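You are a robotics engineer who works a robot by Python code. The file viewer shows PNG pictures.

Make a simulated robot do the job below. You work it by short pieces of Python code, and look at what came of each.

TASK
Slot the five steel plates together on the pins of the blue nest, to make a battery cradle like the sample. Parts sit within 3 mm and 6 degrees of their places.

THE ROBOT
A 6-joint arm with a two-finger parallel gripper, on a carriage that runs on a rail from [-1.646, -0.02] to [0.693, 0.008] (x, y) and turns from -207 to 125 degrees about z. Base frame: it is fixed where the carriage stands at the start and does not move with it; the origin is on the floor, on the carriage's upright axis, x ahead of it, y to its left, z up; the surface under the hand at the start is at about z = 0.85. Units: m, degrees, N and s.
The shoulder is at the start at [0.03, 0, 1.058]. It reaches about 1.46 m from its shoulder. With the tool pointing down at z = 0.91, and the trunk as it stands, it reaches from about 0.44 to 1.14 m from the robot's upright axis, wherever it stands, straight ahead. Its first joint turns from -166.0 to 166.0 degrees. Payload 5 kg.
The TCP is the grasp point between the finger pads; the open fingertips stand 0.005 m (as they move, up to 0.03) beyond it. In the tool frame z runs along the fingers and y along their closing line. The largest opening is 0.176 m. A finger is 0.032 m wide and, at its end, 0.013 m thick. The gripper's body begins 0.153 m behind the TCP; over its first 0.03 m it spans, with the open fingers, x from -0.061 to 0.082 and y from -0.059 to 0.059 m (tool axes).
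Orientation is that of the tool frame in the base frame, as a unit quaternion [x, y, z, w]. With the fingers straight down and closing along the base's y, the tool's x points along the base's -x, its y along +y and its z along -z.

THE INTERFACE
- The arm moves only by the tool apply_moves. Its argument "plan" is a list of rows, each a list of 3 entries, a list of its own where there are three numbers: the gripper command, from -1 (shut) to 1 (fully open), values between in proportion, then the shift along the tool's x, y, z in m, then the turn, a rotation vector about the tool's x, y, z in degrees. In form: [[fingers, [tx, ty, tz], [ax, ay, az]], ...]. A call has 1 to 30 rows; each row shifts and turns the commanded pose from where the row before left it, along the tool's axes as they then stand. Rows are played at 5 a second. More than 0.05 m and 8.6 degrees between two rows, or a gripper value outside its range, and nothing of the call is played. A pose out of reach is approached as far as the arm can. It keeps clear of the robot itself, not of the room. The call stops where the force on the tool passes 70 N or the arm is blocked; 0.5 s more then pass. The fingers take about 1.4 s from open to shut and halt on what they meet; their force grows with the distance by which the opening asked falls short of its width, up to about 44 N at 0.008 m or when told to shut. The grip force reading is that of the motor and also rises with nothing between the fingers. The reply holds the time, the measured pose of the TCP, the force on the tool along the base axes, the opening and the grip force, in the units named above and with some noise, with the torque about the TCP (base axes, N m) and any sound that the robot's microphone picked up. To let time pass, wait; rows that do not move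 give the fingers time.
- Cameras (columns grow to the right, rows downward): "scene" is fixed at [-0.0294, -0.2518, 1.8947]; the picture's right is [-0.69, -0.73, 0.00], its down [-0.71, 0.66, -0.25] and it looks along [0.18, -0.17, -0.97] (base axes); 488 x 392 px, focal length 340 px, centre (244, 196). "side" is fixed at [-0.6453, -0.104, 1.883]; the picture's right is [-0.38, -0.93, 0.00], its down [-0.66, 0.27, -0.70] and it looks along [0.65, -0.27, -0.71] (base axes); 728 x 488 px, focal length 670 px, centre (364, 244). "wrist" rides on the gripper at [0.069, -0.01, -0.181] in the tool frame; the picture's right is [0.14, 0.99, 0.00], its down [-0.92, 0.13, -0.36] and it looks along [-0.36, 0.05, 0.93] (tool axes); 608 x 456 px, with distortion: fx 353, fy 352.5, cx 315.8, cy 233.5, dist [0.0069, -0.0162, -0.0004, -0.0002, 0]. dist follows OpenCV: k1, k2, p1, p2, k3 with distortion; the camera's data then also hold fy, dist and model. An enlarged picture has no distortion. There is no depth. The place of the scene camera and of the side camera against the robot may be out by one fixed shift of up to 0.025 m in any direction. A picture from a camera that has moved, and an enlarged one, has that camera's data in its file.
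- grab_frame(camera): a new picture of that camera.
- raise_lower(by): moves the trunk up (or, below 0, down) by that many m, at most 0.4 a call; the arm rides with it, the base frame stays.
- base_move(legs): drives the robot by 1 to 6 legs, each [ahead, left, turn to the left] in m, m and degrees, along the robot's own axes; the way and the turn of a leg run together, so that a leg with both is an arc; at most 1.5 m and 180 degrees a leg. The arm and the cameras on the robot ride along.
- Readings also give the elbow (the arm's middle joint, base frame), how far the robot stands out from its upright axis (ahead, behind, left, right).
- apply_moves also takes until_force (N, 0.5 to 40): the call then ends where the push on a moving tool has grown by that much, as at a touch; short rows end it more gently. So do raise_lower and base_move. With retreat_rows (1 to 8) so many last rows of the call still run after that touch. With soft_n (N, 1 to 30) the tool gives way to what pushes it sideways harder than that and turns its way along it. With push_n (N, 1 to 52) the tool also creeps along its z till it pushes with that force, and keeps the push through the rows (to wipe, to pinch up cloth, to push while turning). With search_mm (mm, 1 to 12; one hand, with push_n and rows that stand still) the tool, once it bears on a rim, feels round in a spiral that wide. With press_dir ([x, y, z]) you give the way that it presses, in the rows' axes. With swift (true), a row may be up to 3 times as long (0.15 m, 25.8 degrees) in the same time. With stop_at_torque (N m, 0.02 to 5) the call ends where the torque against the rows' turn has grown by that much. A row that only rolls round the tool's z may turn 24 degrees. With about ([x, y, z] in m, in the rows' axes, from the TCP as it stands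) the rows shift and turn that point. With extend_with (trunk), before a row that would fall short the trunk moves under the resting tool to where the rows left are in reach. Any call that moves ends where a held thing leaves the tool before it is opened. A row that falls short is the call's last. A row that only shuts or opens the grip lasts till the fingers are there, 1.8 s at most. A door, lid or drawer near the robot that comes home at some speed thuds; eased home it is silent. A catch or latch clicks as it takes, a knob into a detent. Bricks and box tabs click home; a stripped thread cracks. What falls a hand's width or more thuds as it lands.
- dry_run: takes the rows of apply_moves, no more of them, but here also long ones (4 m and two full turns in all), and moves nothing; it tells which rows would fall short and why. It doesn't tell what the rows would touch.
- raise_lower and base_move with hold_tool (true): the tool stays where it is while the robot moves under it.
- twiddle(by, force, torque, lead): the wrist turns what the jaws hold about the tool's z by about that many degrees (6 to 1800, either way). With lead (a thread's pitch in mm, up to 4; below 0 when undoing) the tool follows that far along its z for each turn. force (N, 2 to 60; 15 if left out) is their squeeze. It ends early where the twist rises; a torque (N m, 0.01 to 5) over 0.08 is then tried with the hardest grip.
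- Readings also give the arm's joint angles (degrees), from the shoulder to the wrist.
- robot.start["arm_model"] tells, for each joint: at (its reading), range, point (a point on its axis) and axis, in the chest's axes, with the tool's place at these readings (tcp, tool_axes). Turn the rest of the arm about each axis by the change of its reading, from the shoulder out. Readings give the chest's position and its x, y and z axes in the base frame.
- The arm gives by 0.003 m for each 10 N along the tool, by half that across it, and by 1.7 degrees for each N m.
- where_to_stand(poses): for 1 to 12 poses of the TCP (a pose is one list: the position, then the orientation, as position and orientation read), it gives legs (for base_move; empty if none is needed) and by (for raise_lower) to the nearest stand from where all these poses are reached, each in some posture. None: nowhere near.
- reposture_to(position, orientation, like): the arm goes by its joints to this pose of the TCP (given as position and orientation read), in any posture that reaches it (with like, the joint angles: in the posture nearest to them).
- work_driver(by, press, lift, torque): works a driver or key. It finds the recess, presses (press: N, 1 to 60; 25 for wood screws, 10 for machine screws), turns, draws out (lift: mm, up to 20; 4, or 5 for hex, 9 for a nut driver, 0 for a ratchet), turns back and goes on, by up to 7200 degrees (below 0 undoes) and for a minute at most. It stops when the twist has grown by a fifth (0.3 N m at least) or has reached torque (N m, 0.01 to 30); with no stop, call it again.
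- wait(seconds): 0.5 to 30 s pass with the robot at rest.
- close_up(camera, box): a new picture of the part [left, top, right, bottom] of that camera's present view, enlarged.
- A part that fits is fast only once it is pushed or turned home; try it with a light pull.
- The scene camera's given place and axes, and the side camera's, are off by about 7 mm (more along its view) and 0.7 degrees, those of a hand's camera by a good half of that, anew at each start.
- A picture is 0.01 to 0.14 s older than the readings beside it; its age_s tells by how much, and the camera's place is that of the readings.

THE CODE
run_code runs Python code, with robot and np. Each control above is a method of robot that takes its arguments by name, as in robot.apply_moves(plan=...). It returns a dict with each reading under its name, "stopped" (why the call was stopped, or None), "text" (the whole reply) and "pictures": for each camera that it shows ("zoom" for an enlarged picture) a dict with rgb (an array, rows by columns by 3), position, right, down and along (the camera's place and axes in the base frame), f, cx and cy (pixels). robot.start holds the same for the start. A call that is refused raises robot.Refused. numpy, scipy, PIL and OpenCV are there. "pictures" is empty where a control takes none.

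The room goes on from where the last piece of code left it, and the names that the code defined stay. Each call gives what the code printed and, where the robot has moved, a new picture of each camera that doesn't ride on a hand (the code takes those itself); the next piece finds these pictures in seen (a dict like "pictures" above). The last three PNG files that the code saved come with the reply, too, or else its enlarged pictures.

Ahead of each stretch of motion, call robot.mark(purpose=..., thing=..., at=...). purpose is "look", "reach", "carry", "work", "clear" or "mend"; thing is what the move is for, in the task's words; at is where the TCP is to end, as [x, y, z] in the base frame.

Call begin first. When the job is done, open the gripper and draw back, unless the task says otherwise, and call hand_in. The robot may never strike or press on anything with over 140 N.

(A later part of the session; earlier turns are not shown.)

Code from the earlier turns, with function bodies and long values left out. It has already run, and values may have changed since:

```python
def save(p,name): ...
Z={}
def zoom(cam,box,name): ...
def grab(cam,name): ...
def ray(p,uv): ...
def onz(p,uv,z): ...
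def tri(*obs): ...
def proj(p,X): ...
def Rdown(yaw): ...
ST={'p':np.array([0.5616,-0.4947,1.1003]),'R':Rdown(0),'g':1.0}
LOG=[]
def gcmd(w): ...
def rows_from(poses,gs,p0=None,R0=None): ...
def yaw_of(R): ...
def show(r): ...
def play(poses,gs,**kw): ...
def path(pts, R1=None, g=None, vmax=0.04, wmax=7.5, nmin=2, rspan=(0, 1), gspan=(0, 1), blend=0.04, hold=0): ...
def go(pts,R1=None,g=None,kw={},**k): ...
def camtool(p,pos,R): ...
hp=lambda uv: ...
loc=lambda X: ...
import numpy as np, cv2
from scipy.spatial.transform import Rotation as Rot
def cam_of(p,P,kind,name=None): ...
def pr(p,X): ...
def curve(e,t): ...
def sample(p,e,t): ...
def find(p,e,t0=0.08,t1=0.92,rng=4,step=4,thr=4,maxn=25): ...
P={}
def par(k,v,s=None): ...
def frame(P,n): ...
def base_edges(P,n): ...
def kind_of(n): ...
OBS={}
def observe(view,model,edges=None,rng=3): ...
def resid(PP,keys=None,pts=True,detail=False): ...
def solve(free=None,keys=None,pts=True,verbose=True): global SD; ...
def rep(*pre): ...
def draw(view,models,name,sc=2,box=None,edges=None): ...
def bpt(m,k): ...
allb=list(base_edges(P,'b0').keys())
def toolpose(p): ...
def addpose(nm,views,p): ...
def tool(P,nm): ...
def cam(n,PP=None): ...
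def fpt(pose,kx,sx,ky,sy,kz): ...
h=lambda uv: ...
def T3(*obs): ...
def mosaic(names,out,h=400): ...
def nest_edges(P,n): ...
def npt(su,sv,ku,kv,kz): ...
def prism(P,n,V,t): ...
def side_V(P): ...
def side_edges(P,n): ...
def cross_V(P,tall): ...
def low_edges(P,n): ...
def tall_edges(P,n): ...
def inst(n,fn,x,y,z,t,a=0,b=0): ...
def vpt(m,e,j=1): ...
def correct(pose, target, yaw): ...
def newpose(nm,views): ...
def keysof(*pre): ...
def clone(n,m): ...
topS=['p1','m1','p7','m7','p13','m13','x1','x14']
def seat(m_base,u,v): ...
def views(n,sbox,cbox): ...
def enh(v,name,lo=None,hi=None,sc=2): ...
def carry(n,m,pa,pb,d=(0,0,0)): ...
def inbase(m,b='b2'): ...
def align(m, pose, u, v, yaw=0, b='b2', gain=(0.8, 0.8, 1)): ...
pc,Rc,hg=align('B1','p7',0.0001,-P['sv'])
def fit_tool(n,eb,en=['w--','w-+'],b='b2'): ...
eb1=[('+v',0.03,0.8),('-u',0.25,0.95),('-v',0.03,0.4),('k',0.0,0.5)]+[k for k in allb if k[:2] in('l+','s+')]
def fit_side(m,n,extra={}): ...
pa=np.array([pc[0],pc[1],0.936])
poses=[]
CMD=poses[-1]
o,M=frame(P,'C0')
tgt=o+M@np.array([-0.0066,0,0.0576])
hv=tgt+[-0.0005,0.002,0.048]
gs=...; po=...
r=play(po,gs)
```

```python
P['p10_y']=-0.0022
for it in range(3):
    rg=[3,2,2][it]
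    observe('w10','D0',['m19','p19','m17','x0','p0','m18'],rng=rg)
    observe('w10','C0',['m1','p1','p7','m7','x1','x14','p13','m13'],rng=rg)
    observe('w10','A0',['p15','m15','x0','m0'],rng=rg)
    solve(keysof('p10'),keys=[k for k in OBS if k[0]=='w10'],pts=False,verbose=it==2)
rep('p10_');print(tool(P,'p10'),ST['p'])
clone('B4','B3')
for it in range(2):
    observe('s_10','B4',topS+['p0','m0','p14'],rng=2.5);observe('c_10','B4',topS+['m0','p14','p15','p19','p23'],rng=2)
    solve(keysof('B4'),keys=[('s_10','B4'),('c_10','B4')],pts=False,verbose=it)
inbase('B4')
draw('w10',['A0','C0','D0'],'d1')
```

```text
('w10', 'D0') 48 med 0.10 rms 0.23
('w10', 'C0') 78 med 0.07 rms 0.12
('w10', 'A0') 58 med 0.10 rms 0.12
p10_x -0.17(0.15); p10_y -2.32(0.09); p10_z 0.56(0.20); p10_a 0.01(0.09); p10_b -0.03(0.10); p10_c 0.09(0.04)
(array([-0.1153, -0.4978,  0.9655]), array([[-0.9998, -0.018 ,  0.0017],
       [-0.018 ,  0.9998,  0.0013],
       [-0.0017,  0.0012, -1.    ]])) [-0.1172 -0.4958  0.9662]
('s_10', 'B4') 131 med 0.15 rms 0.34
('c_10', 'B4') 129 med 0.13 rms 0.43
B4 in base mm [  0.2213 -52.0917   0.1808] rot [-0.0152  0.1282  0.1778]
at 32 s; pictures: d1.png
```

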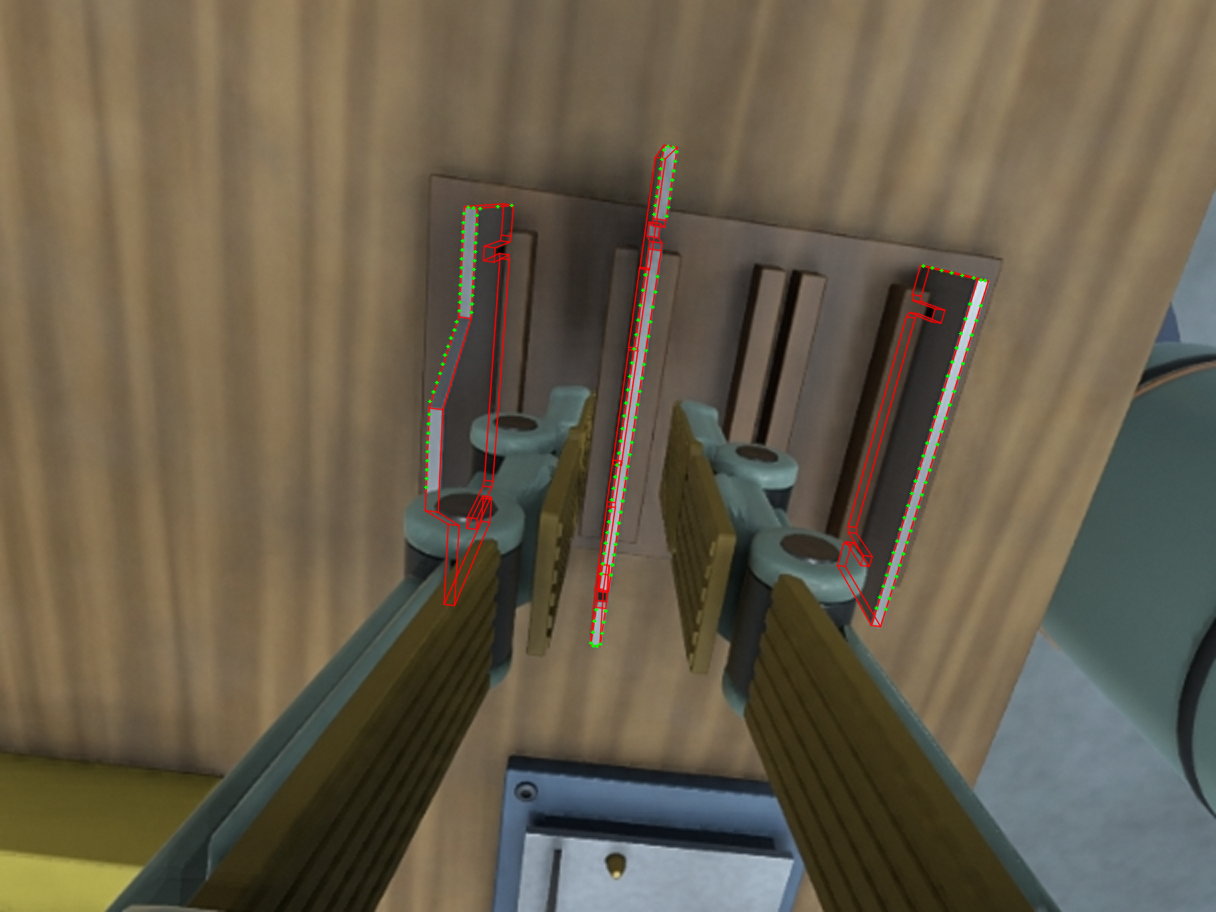

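```python
pc=ST['p']+(tgt-tool(P,'p10')[0])+[0.0005,-0.0005,0]
robot.mark(purpose='reach',thing='second side wall',at=[float(x) for x in tgt])
po,gs=path([pc],None,gcmd(0.018),vmax=0.018)
po+=[po[-1]];gs+=[-1.0]
r=play(po,gs)
grab('wrist','w11');zoom('wrist',[270,50,390,140],'w_11a');zoom('wrist',[250,290,370,380],'w_11b');newpose('p11',['w11','w_11a','w_11b'])
P['p11_y']=-0.0015
for it in range(3):
    rg=[3,2,2][it]
    observe('w11','D0',['m19','p19','x0','p0','m18'],rng=rg)
    observe('w11','A0',['p15','m15','x0','m0'],rng=rg)
    solve(keysof('p11'),keys=[k for k in OBS if k[0]=='w11'],pts=False,verbose=it==2)
rep('p11_');print(tool(P,'p11'),ST['p'])
draw('w11',['A0','C0','D0'],'d1');draw('w_11a',['C0'],'d2',sc=1)
```

```text
t 34.2 pos [-0.1173, -0.4964, 0.9196] yaw 0.92 z [ 0.002  0.004 -1.   ] F [0.0, -0.6, -0.2] T [-0.01, 0.01, -0.03] open 0.004 grip 39.7 stopped None
('w11', 'D0') 50 med 0.19 rms 0.36
('w11', 'A0') 61 med 0.08 rms 0.11
p11_x -0.12(0.09); p11_y -1.87(0.07); p11_z -0.33(0.23); p11_a -0.11(0.13); p11_b 0.02(0.09); p11_c -0.02(0.04)
(array([-0.1171, -0.4983,  0.9195]), array([[-0.9999, -0.0169,  0.0024],
       [-0.0169,  0.9999,  0.0012],
       [-0.0025,  0.0011, -1.    ]])) [-0.1181 -0.4963  0.9189]
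at 34 s; pictures: scene, side, w_11b.png, d1.png, d2.png
```

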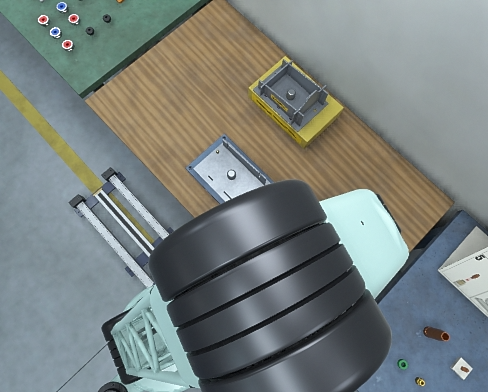

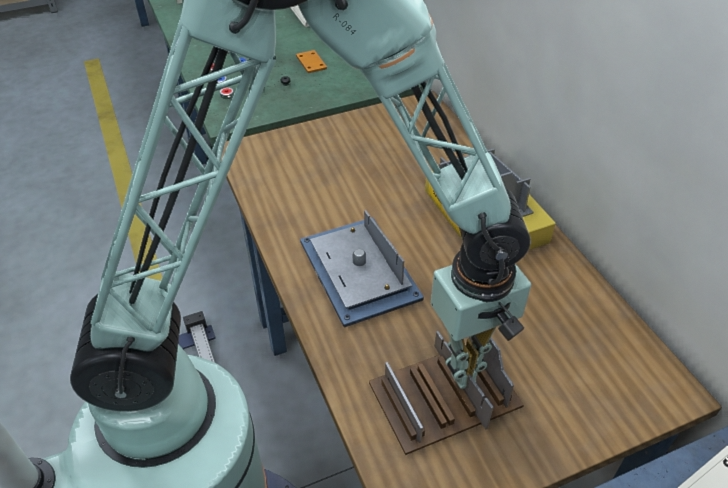

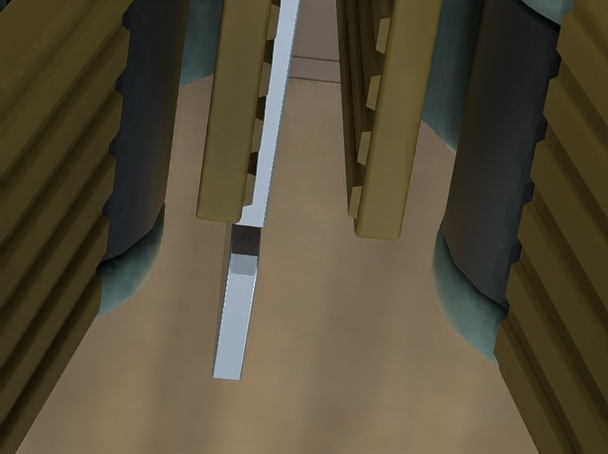

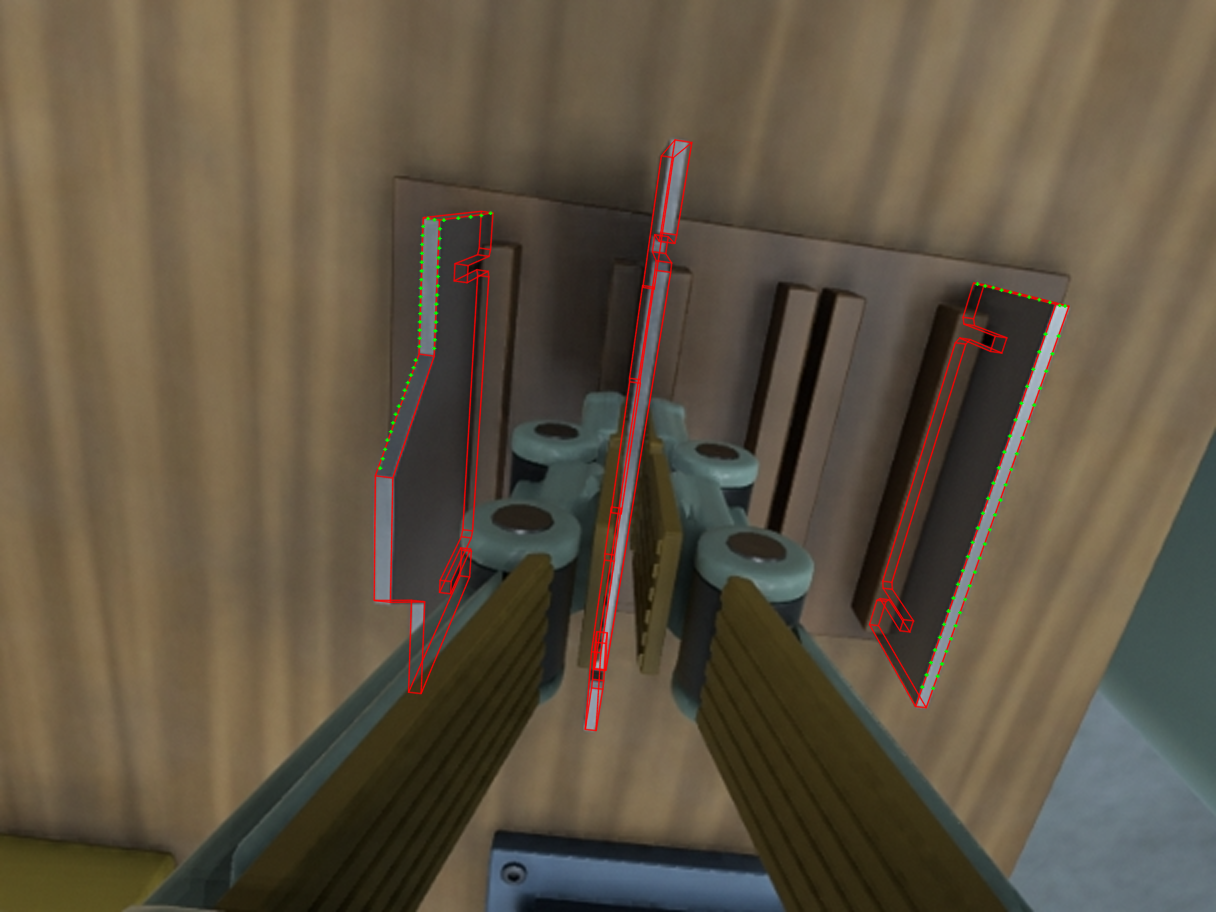

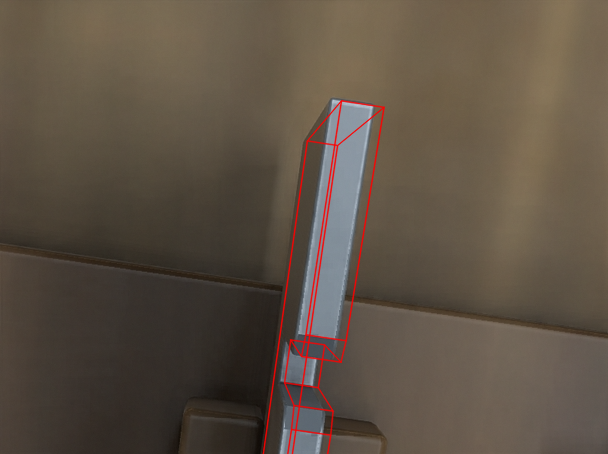

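```python
ot,_=tool(P,'p11'); oc,_=frame(P,'C0')
tgt=seat('b2',0.0001,P['sv'])+(ot-oc)
hov=tgt+(ST['p']-ot)*[1,0.9,0.5]+[0,0,0.011]
print(tgt,hov)
robot.mark(purpose='carry',thing='second side wall',at=[float(x) for x in tgt])
po,gs=path([[ST['p'][0],ST['p'][1],1.0],[hov[0],hov[1],1.0],hov],None,vmax=0.032,hold=2,blend=0.035)
print(robot.dry_run(plan=rows_from(po,gs))['text'])
r=play(po,gs)
def views(n,sbox,cbox,wbox=[220,20,560,330]):
    grab('wrist','w%d'%n); zoom('wrist',[270,50,390,140],'w_%da'%n);zoom('wrist',[250,290,370,380],'w_%db'%n); zoom('wrist',wbox,'w_%dc'%n)
    zoom('side',sbox,'s_%d'%n); zoom('scene',cbox,'c_%d'%n)
    newpose('p%d'%n,['w%d'%n,'w_%da'%n,'w_%db'%n,'w_%dc'%n])
views(12,[295,225,375,310],[208,172,256,218],[90,10,430,320])
draw('w_12c',['b2','B4'],'d1');save(Z['s_12'],'d2.png');save(Z['c_12'],'d3.png')
```

```text
[ 0.2119 -0.3919  0.9331] [ 0.2108 -0.3901  0.9438]
every row is in reach
t 38.1 pos [0.2119, -0.3924, 0.9422] yaw 0.92 z [ 0.  0. -1.] F [0.1, 0.0, -2.6] T [-0.03, -0.01, 0.0] open 0.004 grip 39.8 stopped None
at 38 s; pictures: scene, side, d1.png, d2.png, d3.png
```

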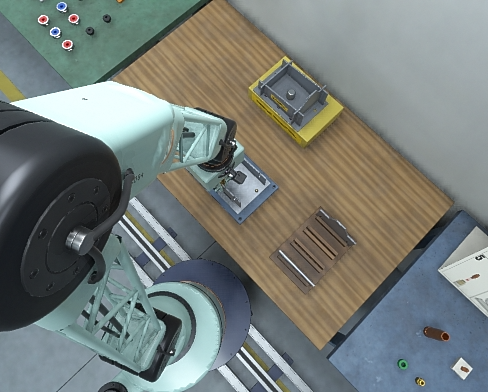

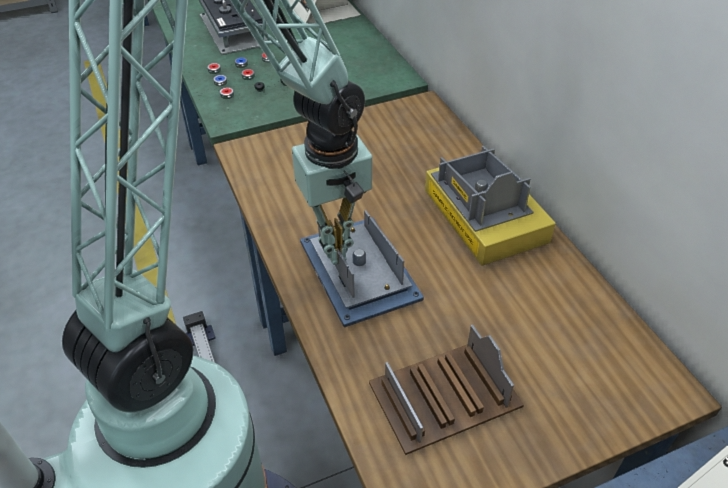

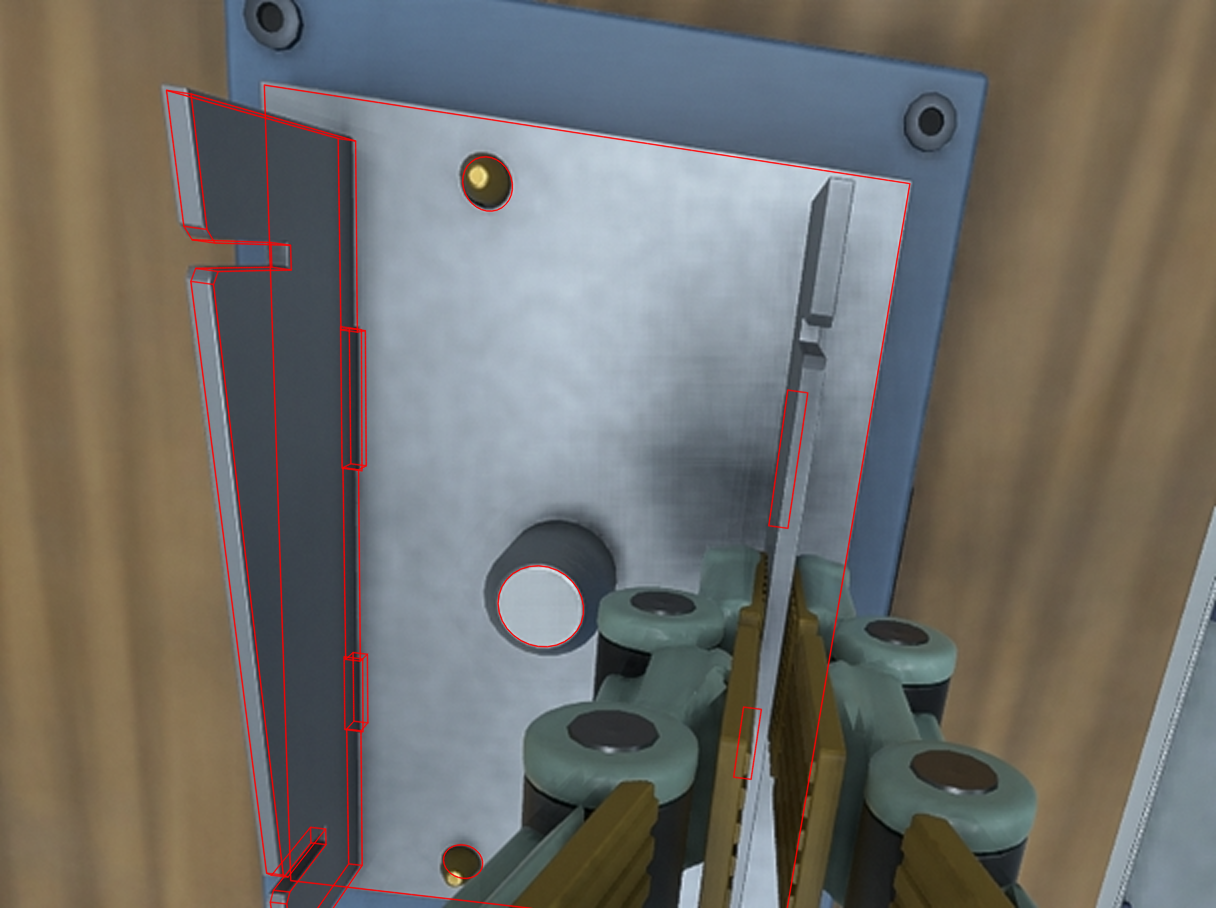

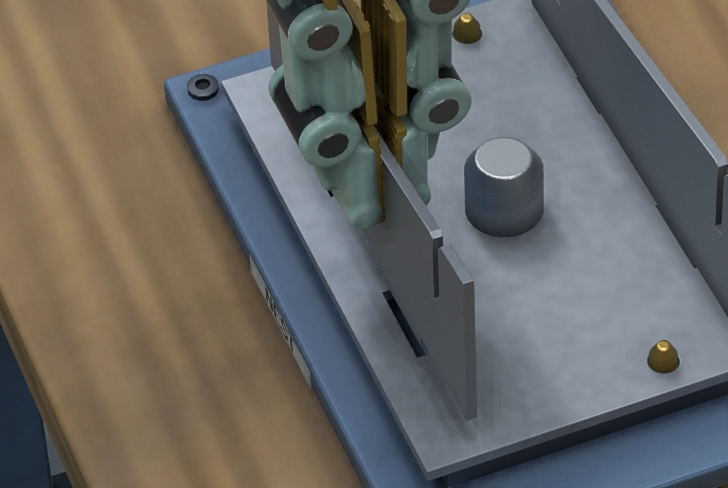

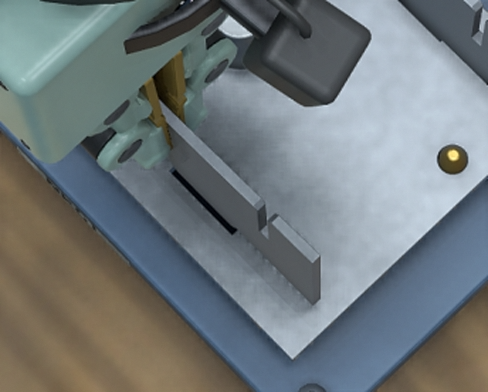

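```python
eb2=[('+v',0.03,0.45),('-u',0.03,0.8),'k']
ewB=['m1','p1','m7','p7','x1','p0',('p23',0.1,0.9),'p19','p2','p4']
def fit_tool2(n):
    v='w_%dc'%n; pn='p%d'%n
    for it in range(3):
        rg=[4,2.5,2][it]
        observe(v,'b2',eb2,rng=rg);observe(v,'n',['w--','w-+'],rng=min(rg,3));observe(v,'B4',ewB if it else ['m1','m7','p0'],rng=rg)
        solve(keysof(pn),keys=[(v,'b2'),(v,'n'),(v,'B4')],pts=False,verbose=it==2)
fit_tool2(12)
carry('C1','C0','p11','p12',(0,-0.0002,0)); P['C1_a']+=np.radians(0.6); inbase('C1')
def fit_side2(m,n):
    for it in range(3):
        observe('w_%da'%n,m,['p1','m1','x1','x3','x5','m0',('m23',0.05,0.95)],rng=3.5)
        observe('w_%db'%n,m,['p13','m13','x14','x8','x12',('p7',0.6,0.98)],rng=3.5)
        observe('s_%d'%n,m,['p1','m1','x1','m0','x0',('p7',0.03,0.3),('m7',0.03,0.3),('p14',0.3,0.95),('p23',0.1,0.95)],rng=3)
        observe('c_%d'%n,m,['p1','m1','x1','m0','p0',('p7',0.03,0.4),('m7',0.03,0.4),('p23',0.3,0.95)],rng=3)
        solve(keysof(m,'p%d'%n),keys=[k for k in OBS if k[1]==m or k[0]=='w_%dc'%n],pts=False,verbose=it==2)
    rep(m+'_','p%d_'%n);print(tool(P,'p%d'%n));inbase(m)
fit_side2('C1',12)
draw('w_12a',['C1','b2'],'d1');draw('s_12',['C1','b2'],'d2');draw('c_12',['C1','b2'],'d3')
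```

```text
('w_12c', 'b2') 74 med 0.12 rms 0.20
('w_12c', 'n') 16 med 0.16 rms 0.29
('w_12c', 'B4') 144 med 0.12 rms 0.18
C1 in base mm [-0.507  51.0226  9.388 ] rot [0.599  0.2181 0.0155]
('w_12c', 'b2') 74 med 0.23 rms 0.32
('w_12c', 'n') 16 med 0.25 rms 0.35
('w_12c', 'B4') 144 med 0.09 rms 0.18
('w_12a', 'C1') 95 med 0.21 rms 0.31
('w_12b', 'C1') 69 med 0.47 rms 0.61
('s_12', 'C1') 98 med 0.36 rms 0.45
('c_12', 'C1') 103 med 0.31 rms 0.79
p12_x 0.46(0.05); p12_y -0.15(0.03); p12_z -1.29(0.08); p12_a 0.20(0.03); p12_b -0.00(0.04); p12_c 0.06(0.02); C1_x 218.13(0.05); C1_y -392.35(0.03); C1_z 884.09(0.10); C1_t 1.07(0.02); C1_a -0.02(0.03); C1_b 0.07(0.05)
(array([ 0.2113, -0.3925,  0.9428]), array([[-0.9998, -0.0177,  0.0014],
       [-0.0177,  0.9998,  0.0008],
       [-0.0014,  0.0008, -1.    ]]))
C1 in base mm [-0.4902 50.8378  9.9032] rot [-0.082   0.0706  0.19  ]
at 38 s; pictures: d1.png, d2.png, d3.png
```

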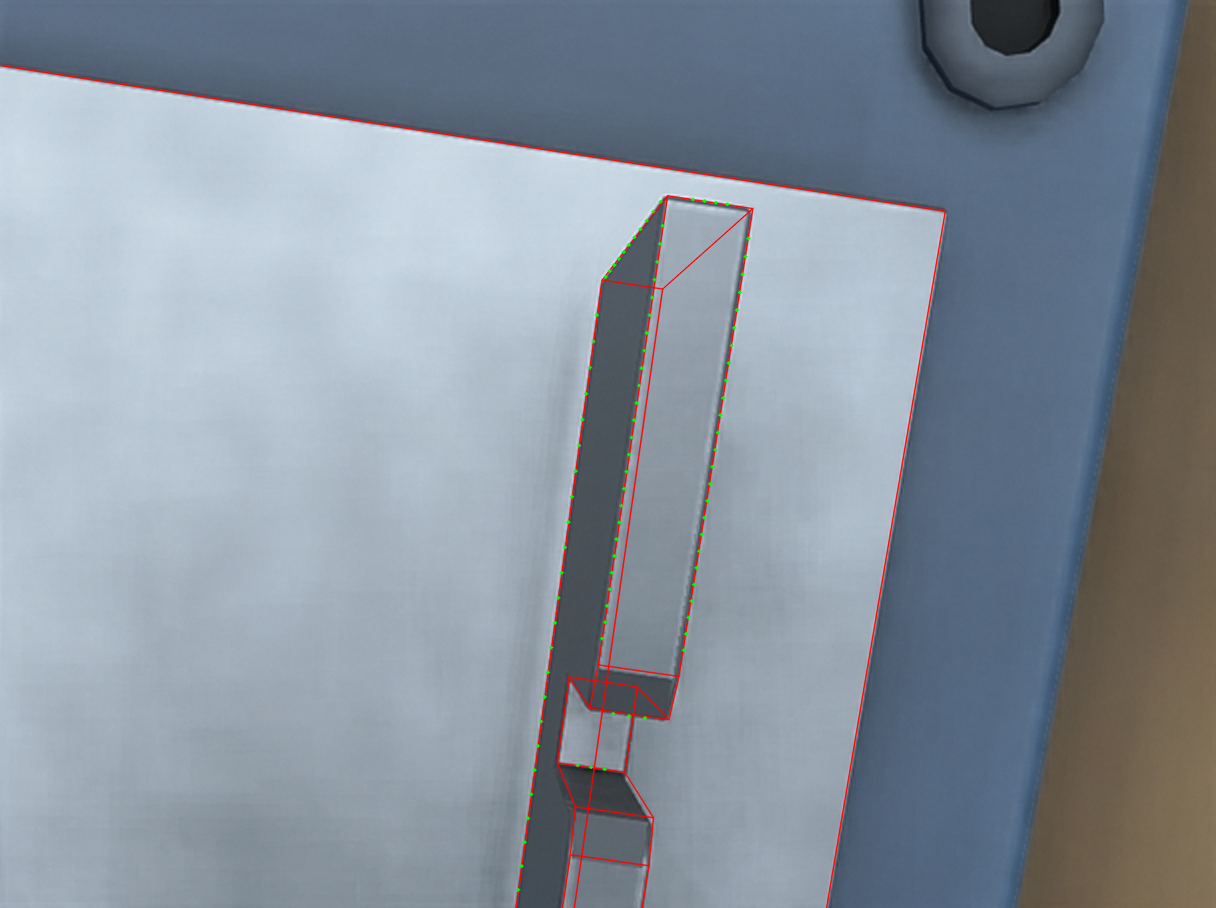

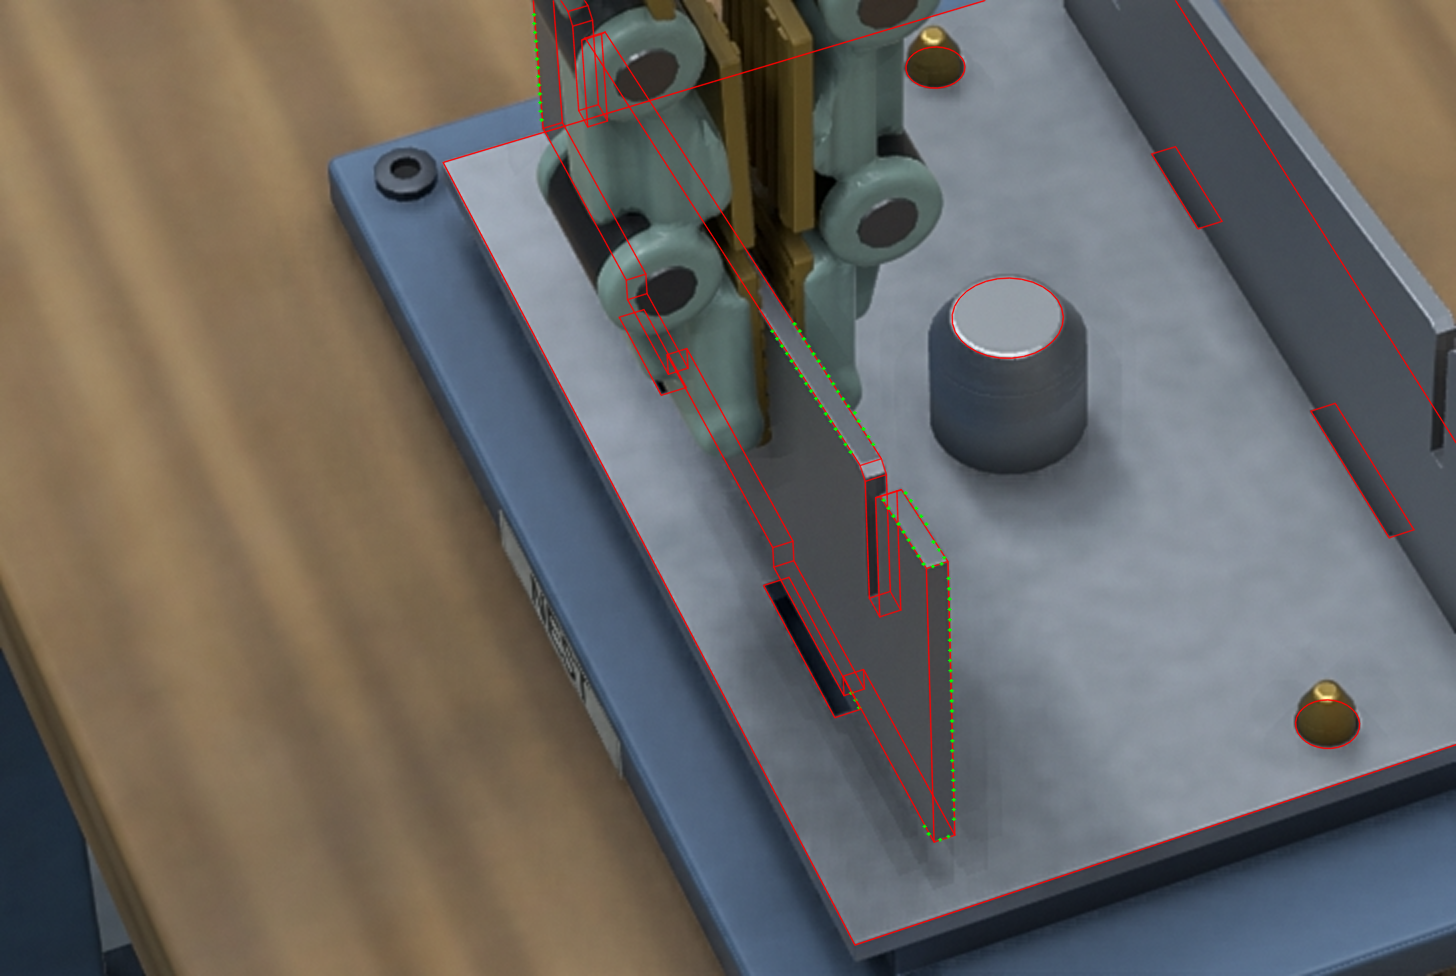

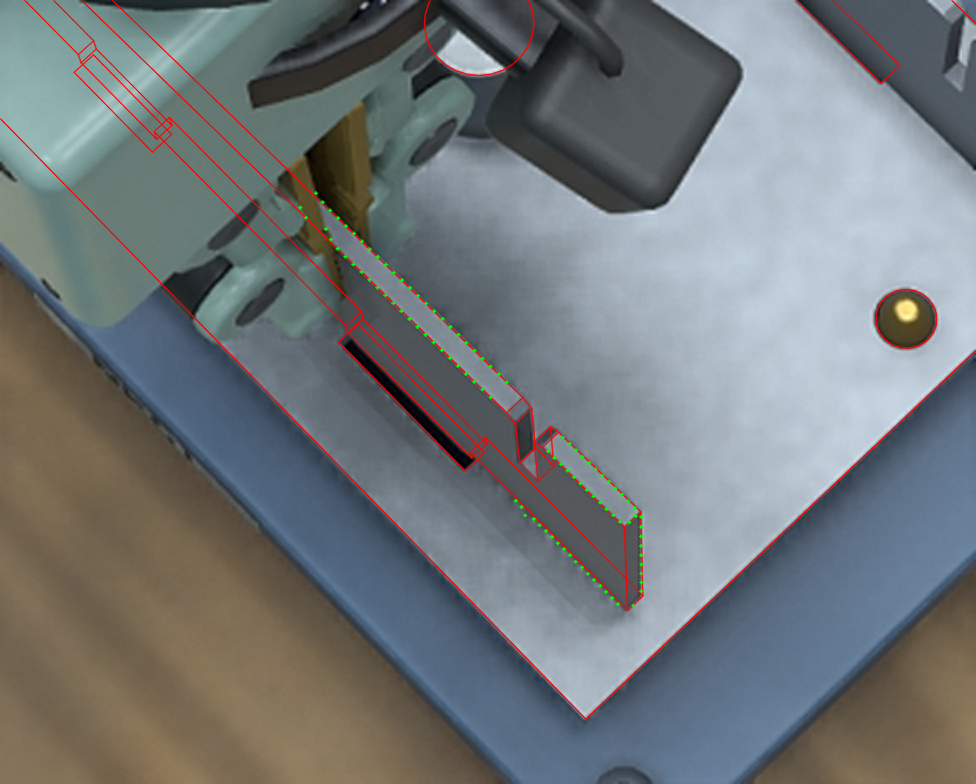

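```python
pc=ST['p']+[0.0006,0.0009,0]; Rc=Rot.from_euler('z',-0.08,degrees=True)*ST['R']
robot.mark(purpose='carry',thing='second side wall',at=[0.2119,-0.3915,0.933])
dz=[1,2.2,3.4,4.6,6,7.5,9,10.5,12,13.5,15]
r=play([(pc-[0,0,d/1000],Rc) for d in dz],[-1]*len(dz),until_force=8)
views(13,[295,225,375,310],[208,172,256,218],[90,10,430,320])
fit_tool2(13); carry('C2','C1','p12','p13'); fit_side2('C2',13)
save(Z['w_13c'],'d1.png');save(Z['s_13'],'d2.png');save(Z['c_13'],'d3.png')
```

```text
t 40.1 pos [0.2129, -0.3905, 0.9358] yaw 0.69 z [ 0.    -0.002 -1.   ] F [-0.5, -1.1, -2.7] T [-0.06, -0.04, -0.04] open 0.004 grip 39.4 stopped stopped in row 8: the force on the tool changed by as much as was asked; the commanded pose now lies on the row's line, as far along as the tool got
('w_13c', 'b2') 74 med 0.13 rms 0.20
('w_13c', 'n') 14 med 0.21 rms 0.28
('w_13c', 'B4') 147 med 0.12 rms 0.19
('w_13c', 'b2') 74 med 0.22 rms 0.30
('w_13c', 'n') 14 med 0.17 rms 0.36
('w_13c', 'B4') 147 med 0.10 rms 0.19
('w_13a', 'C2') 96 med 0.21 rms 0.30
('w_13b', 'C2') 69 med 0.45 rms 0.59
('s_13', 'C2') 98 med 0.35 rms 0.48
('c_13', 'C2') 102 med 0.32 rms 0.73
p13_x -0.74(0.05); p13_y -1.15(0.03); p13_z 0.77(0.08); p13_a 0.14(0.03); p13_b -0.07(0.04); p13_c 0.14(0.02); C2_x 219.59(0.05); C2_y -390.79(0.03); C2_z 877.99(0.10); C2_t 0.96(0.02); C2_a -0.40(0.03); C2_b 0.07(0.05)
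(array([ 0.2128, -0.3907,  0.9367]), array([[-0.9999, -0.0166,  0.0015],
       [-0.0166,  0.9999,  0.    ],
       [-0.0015, -0.    , -1.    ]]))
C2 in base mm [ 0.9923 52.3713  3.802 ] rot [-0.4584  0.0759  0.0844]
at 40 s; pictures: scene, side, d1.png, d2.png, d3.png
```

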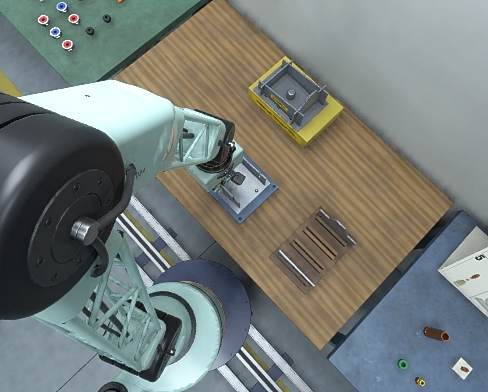

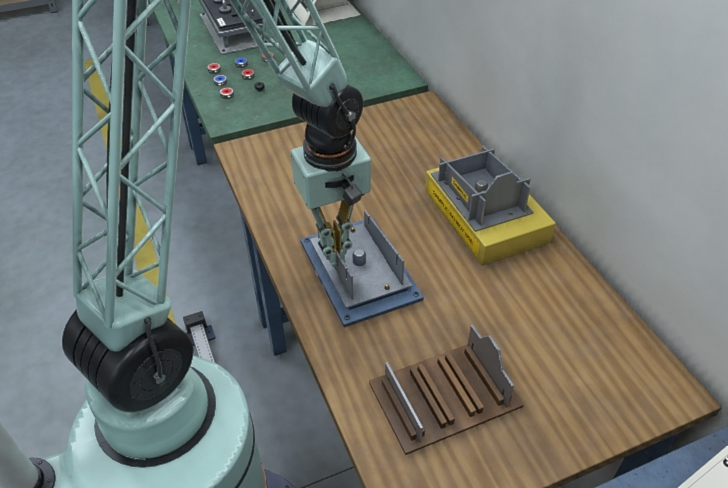

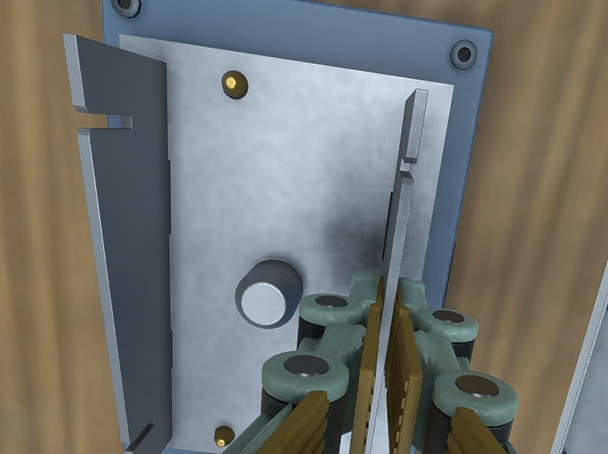

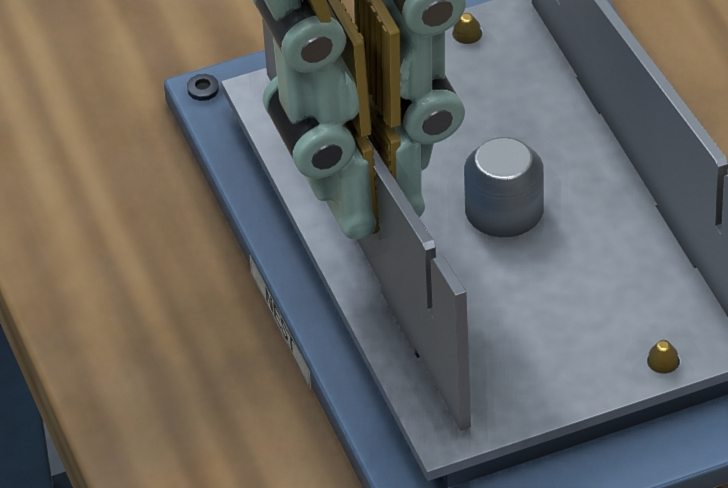

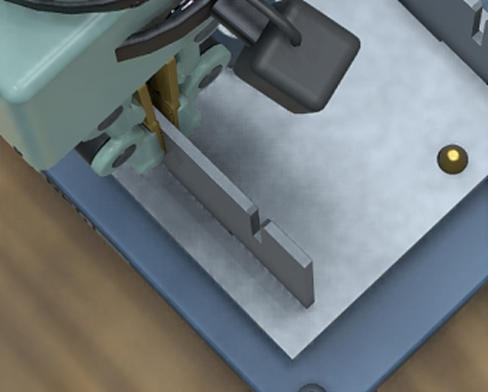

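```python
robot.mark(purpose='work',thing='second side wall',at=[0.2119,-0.3912,0.933])
pa=np.array([pc[0],pc[1],0.9365]); ST['p']=pa.copy(); ST['R']=Rc
poses=[(pa+np.array([-0.0008,-0.0007,0])*s,Rc) for s in [0.35,0.7,1,1,1,1,1]]
r=play(poses,[-1]*len(poses),push_n=6)
print(r['mean force']); CMD=poses[-1]
views(14,[295,225,375,310],[208,172,256,218],[90,10,430,320])
fit_tool2(14); carry('C3','C2','p13','p14'); fit_side2('C3',14)
save(Z['w_14c'],'d1.png');save(Z['s_14'],'d2.png');save(Z['c_14'],'d3.png')
```

```text
t 41.7 pos [0.212, -0.3914, 0.9319] yaw 0.69 z [ 0.  0. -1.] F [0.7, -0.8, -4.1] T [-0.04, -0.21, -0.03] open 0.004 grip 39.6 stopped None
[-0.2, -0.5, -0.16]
('w_14c', 'b2') 75 med 0.14 rms 0.34
('w_14c', 'n') 15 med 0.17 rms 0.28
('w_14c', 'B4') 150 med 0.13 rms 0.19
('w_14c', 'b2') 75 med 0.25 rms 0.46
('w_14c', 'n') 15 med 0.22 rms 0.35
('w_14c', 'B4') 150 med 0.14 rms 0.20
('w_14a', 'C3') 96 med 0.21 rms 0.33
('w_14b', 'C3') 69 med 0.46 rms 0.61
('s_14', 'C3') 111 med 0.31 rms 0.45
('c_14', 'C3') 103 med 0.28 rms 0.72
p14_x 0.12(0.05); p14_y -1.99(0.03); p14_z -0.10(0.07); p14_a 0.13(0.03); p14_b 0.04(0.04); p14_c 0.04(0.02); C3_x 218.66(0.05); C3_y -391.07(0.03); C3_z 874.54(0.10); C3_t 0.95(0.02); C3_a -0.08(0.03); C3_b 0.02(0.05)
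(array([ 0.2119, -0.3912,  0.9332]), array([[-0.9999, -0.0166, -0.    ],
       [-0.0166,  0.9999,  0.0022],
       [ 0.    ,  0.0022, -1.    ]]))
C3 in base mm [ 0.0558 52.102   0.3563] rot [-0.142   0.0191  0.0724]
at 42 s; pictures: scene, side, d1.png, d2.png, d3.png
```

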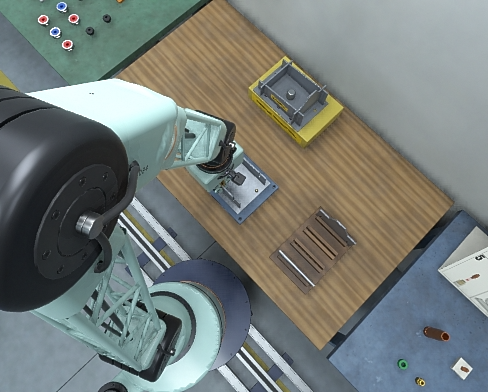

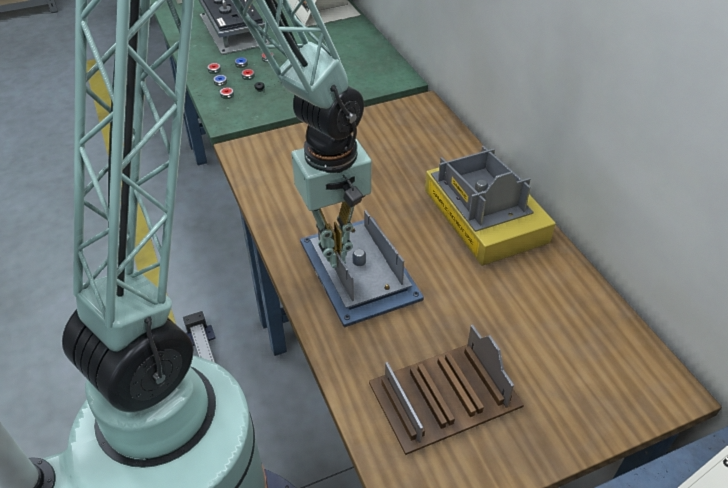

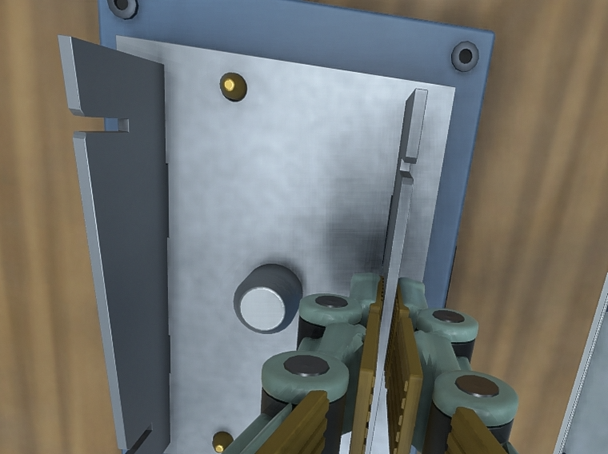

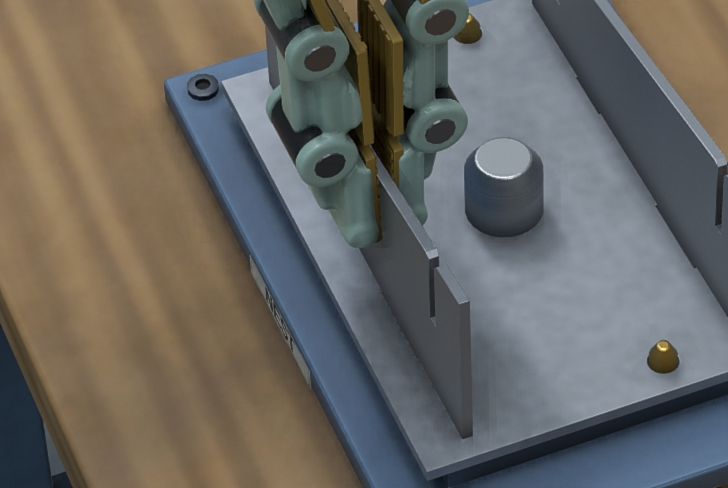

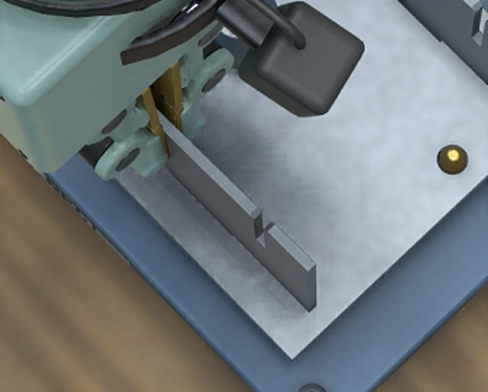

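```python
print('rib',T3(('s_rack2',h((330,924))),('c_rack',(226,333))),T3(('s_rack2',h((90,462))),('c_rack2',h((23,516)))),T3(('s_rack2',h((763,212))),('c_rack2',h((425,112)))))
ST['p']=np.array([CMD[0][0],CMD[0][1],0.9325]);ST['R']=CMD[1]
o,M=frame(P,'A0'); tgtA=o+M@np.array([0,0,P['Ah']+0.002]); print(tgtA)
hv=tgtA+[-0.001,0.002,0.045]
g0=ST['g'];ST['g']=gcmd(0.024)
po,gs=path([[ST['p'][0],ST['p'][1],1.0],[0.04,-0.42,1.0],[hv[0],hv[1],0.99],hv],Rdown(0.85),gcmd(0.024),vmax=0.04,rspan=(0.2,0.8),hold=1,blend=0.04)
ST['g']=g0
print(len(po),robot.dry_run(plan=rows_from(po+[(tgtA+[-0.001,0.002,0],Rdown(0.85))],gs+[gs[-1]]))['text'])
```

```text
rib (array([-0.17  , -0.3793,  0.8713]), [2.8, 2.8]) (array([-0.0528, -0.3739,  0.873 ]), [0.6, 0.6]) (array([-0.0501, -0.5368,  0.8727]), [1.2, 1.2])
[-0.1118 -0.3878  0.906 ]
14 every row is in reach
at 42 s; pictures: scene, side
```

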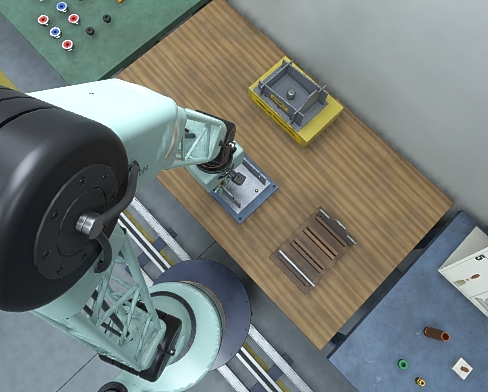

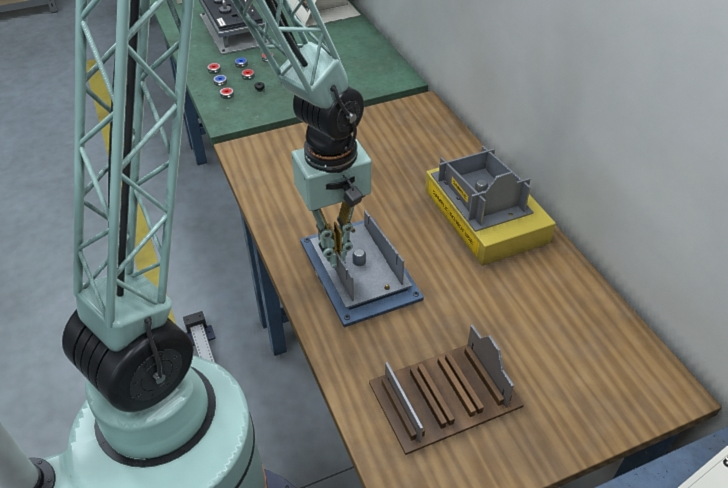

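```python
robot.mark(purpose='clear',thing='second side wall',at=[0.212,-0.391,0.99])
r=play([(ST['p'].copy(),ST['R'])],[gcmd(0.024)])
tgtA[2]=0.909
robot.mark(purpose='reach',thing='low cross plate',at=[float(x) for x in tgtA])
r=play(po,gs)
grab('wrist','w15');zoom('wrist',[270,70,390,160],'w_15a');zoom('wrist',[250,240,370,330],'w_15b');newpose('p15',['w15','w_15a','w_15b'])
zoom('scene',[190,130,285,215],'c_15');zoom('side',[300,200,420,320],'s_15')
P['p15_y']=-0.0015
draw('w15',['A0','D0'],'d1');save(Z['c_15'],'d2.png');save(Z['s_15'],'d3.png')
```

```text
t 42.9 pos [0.2118, -0.3914, 0.9319] yaw 0.80 z [ 0.  0. -1.] F [0.0, 0.2, -0.4] T [-0.01, -0.01, 0.02] open 0.024 grip 0.0 stopped None
t 46.0 pos [-0.1111, -0.3871, 0.9477] yaw 0.80 z [ 0.002  0.    -1.   ] F [0.8, 0.0, 0.1] T [0.01, 0.0, 0.01] open 0.024 grip 0.0 stopped None
at 46 s; pictures: scene, side, d1.png, d2.png, d3.png
```

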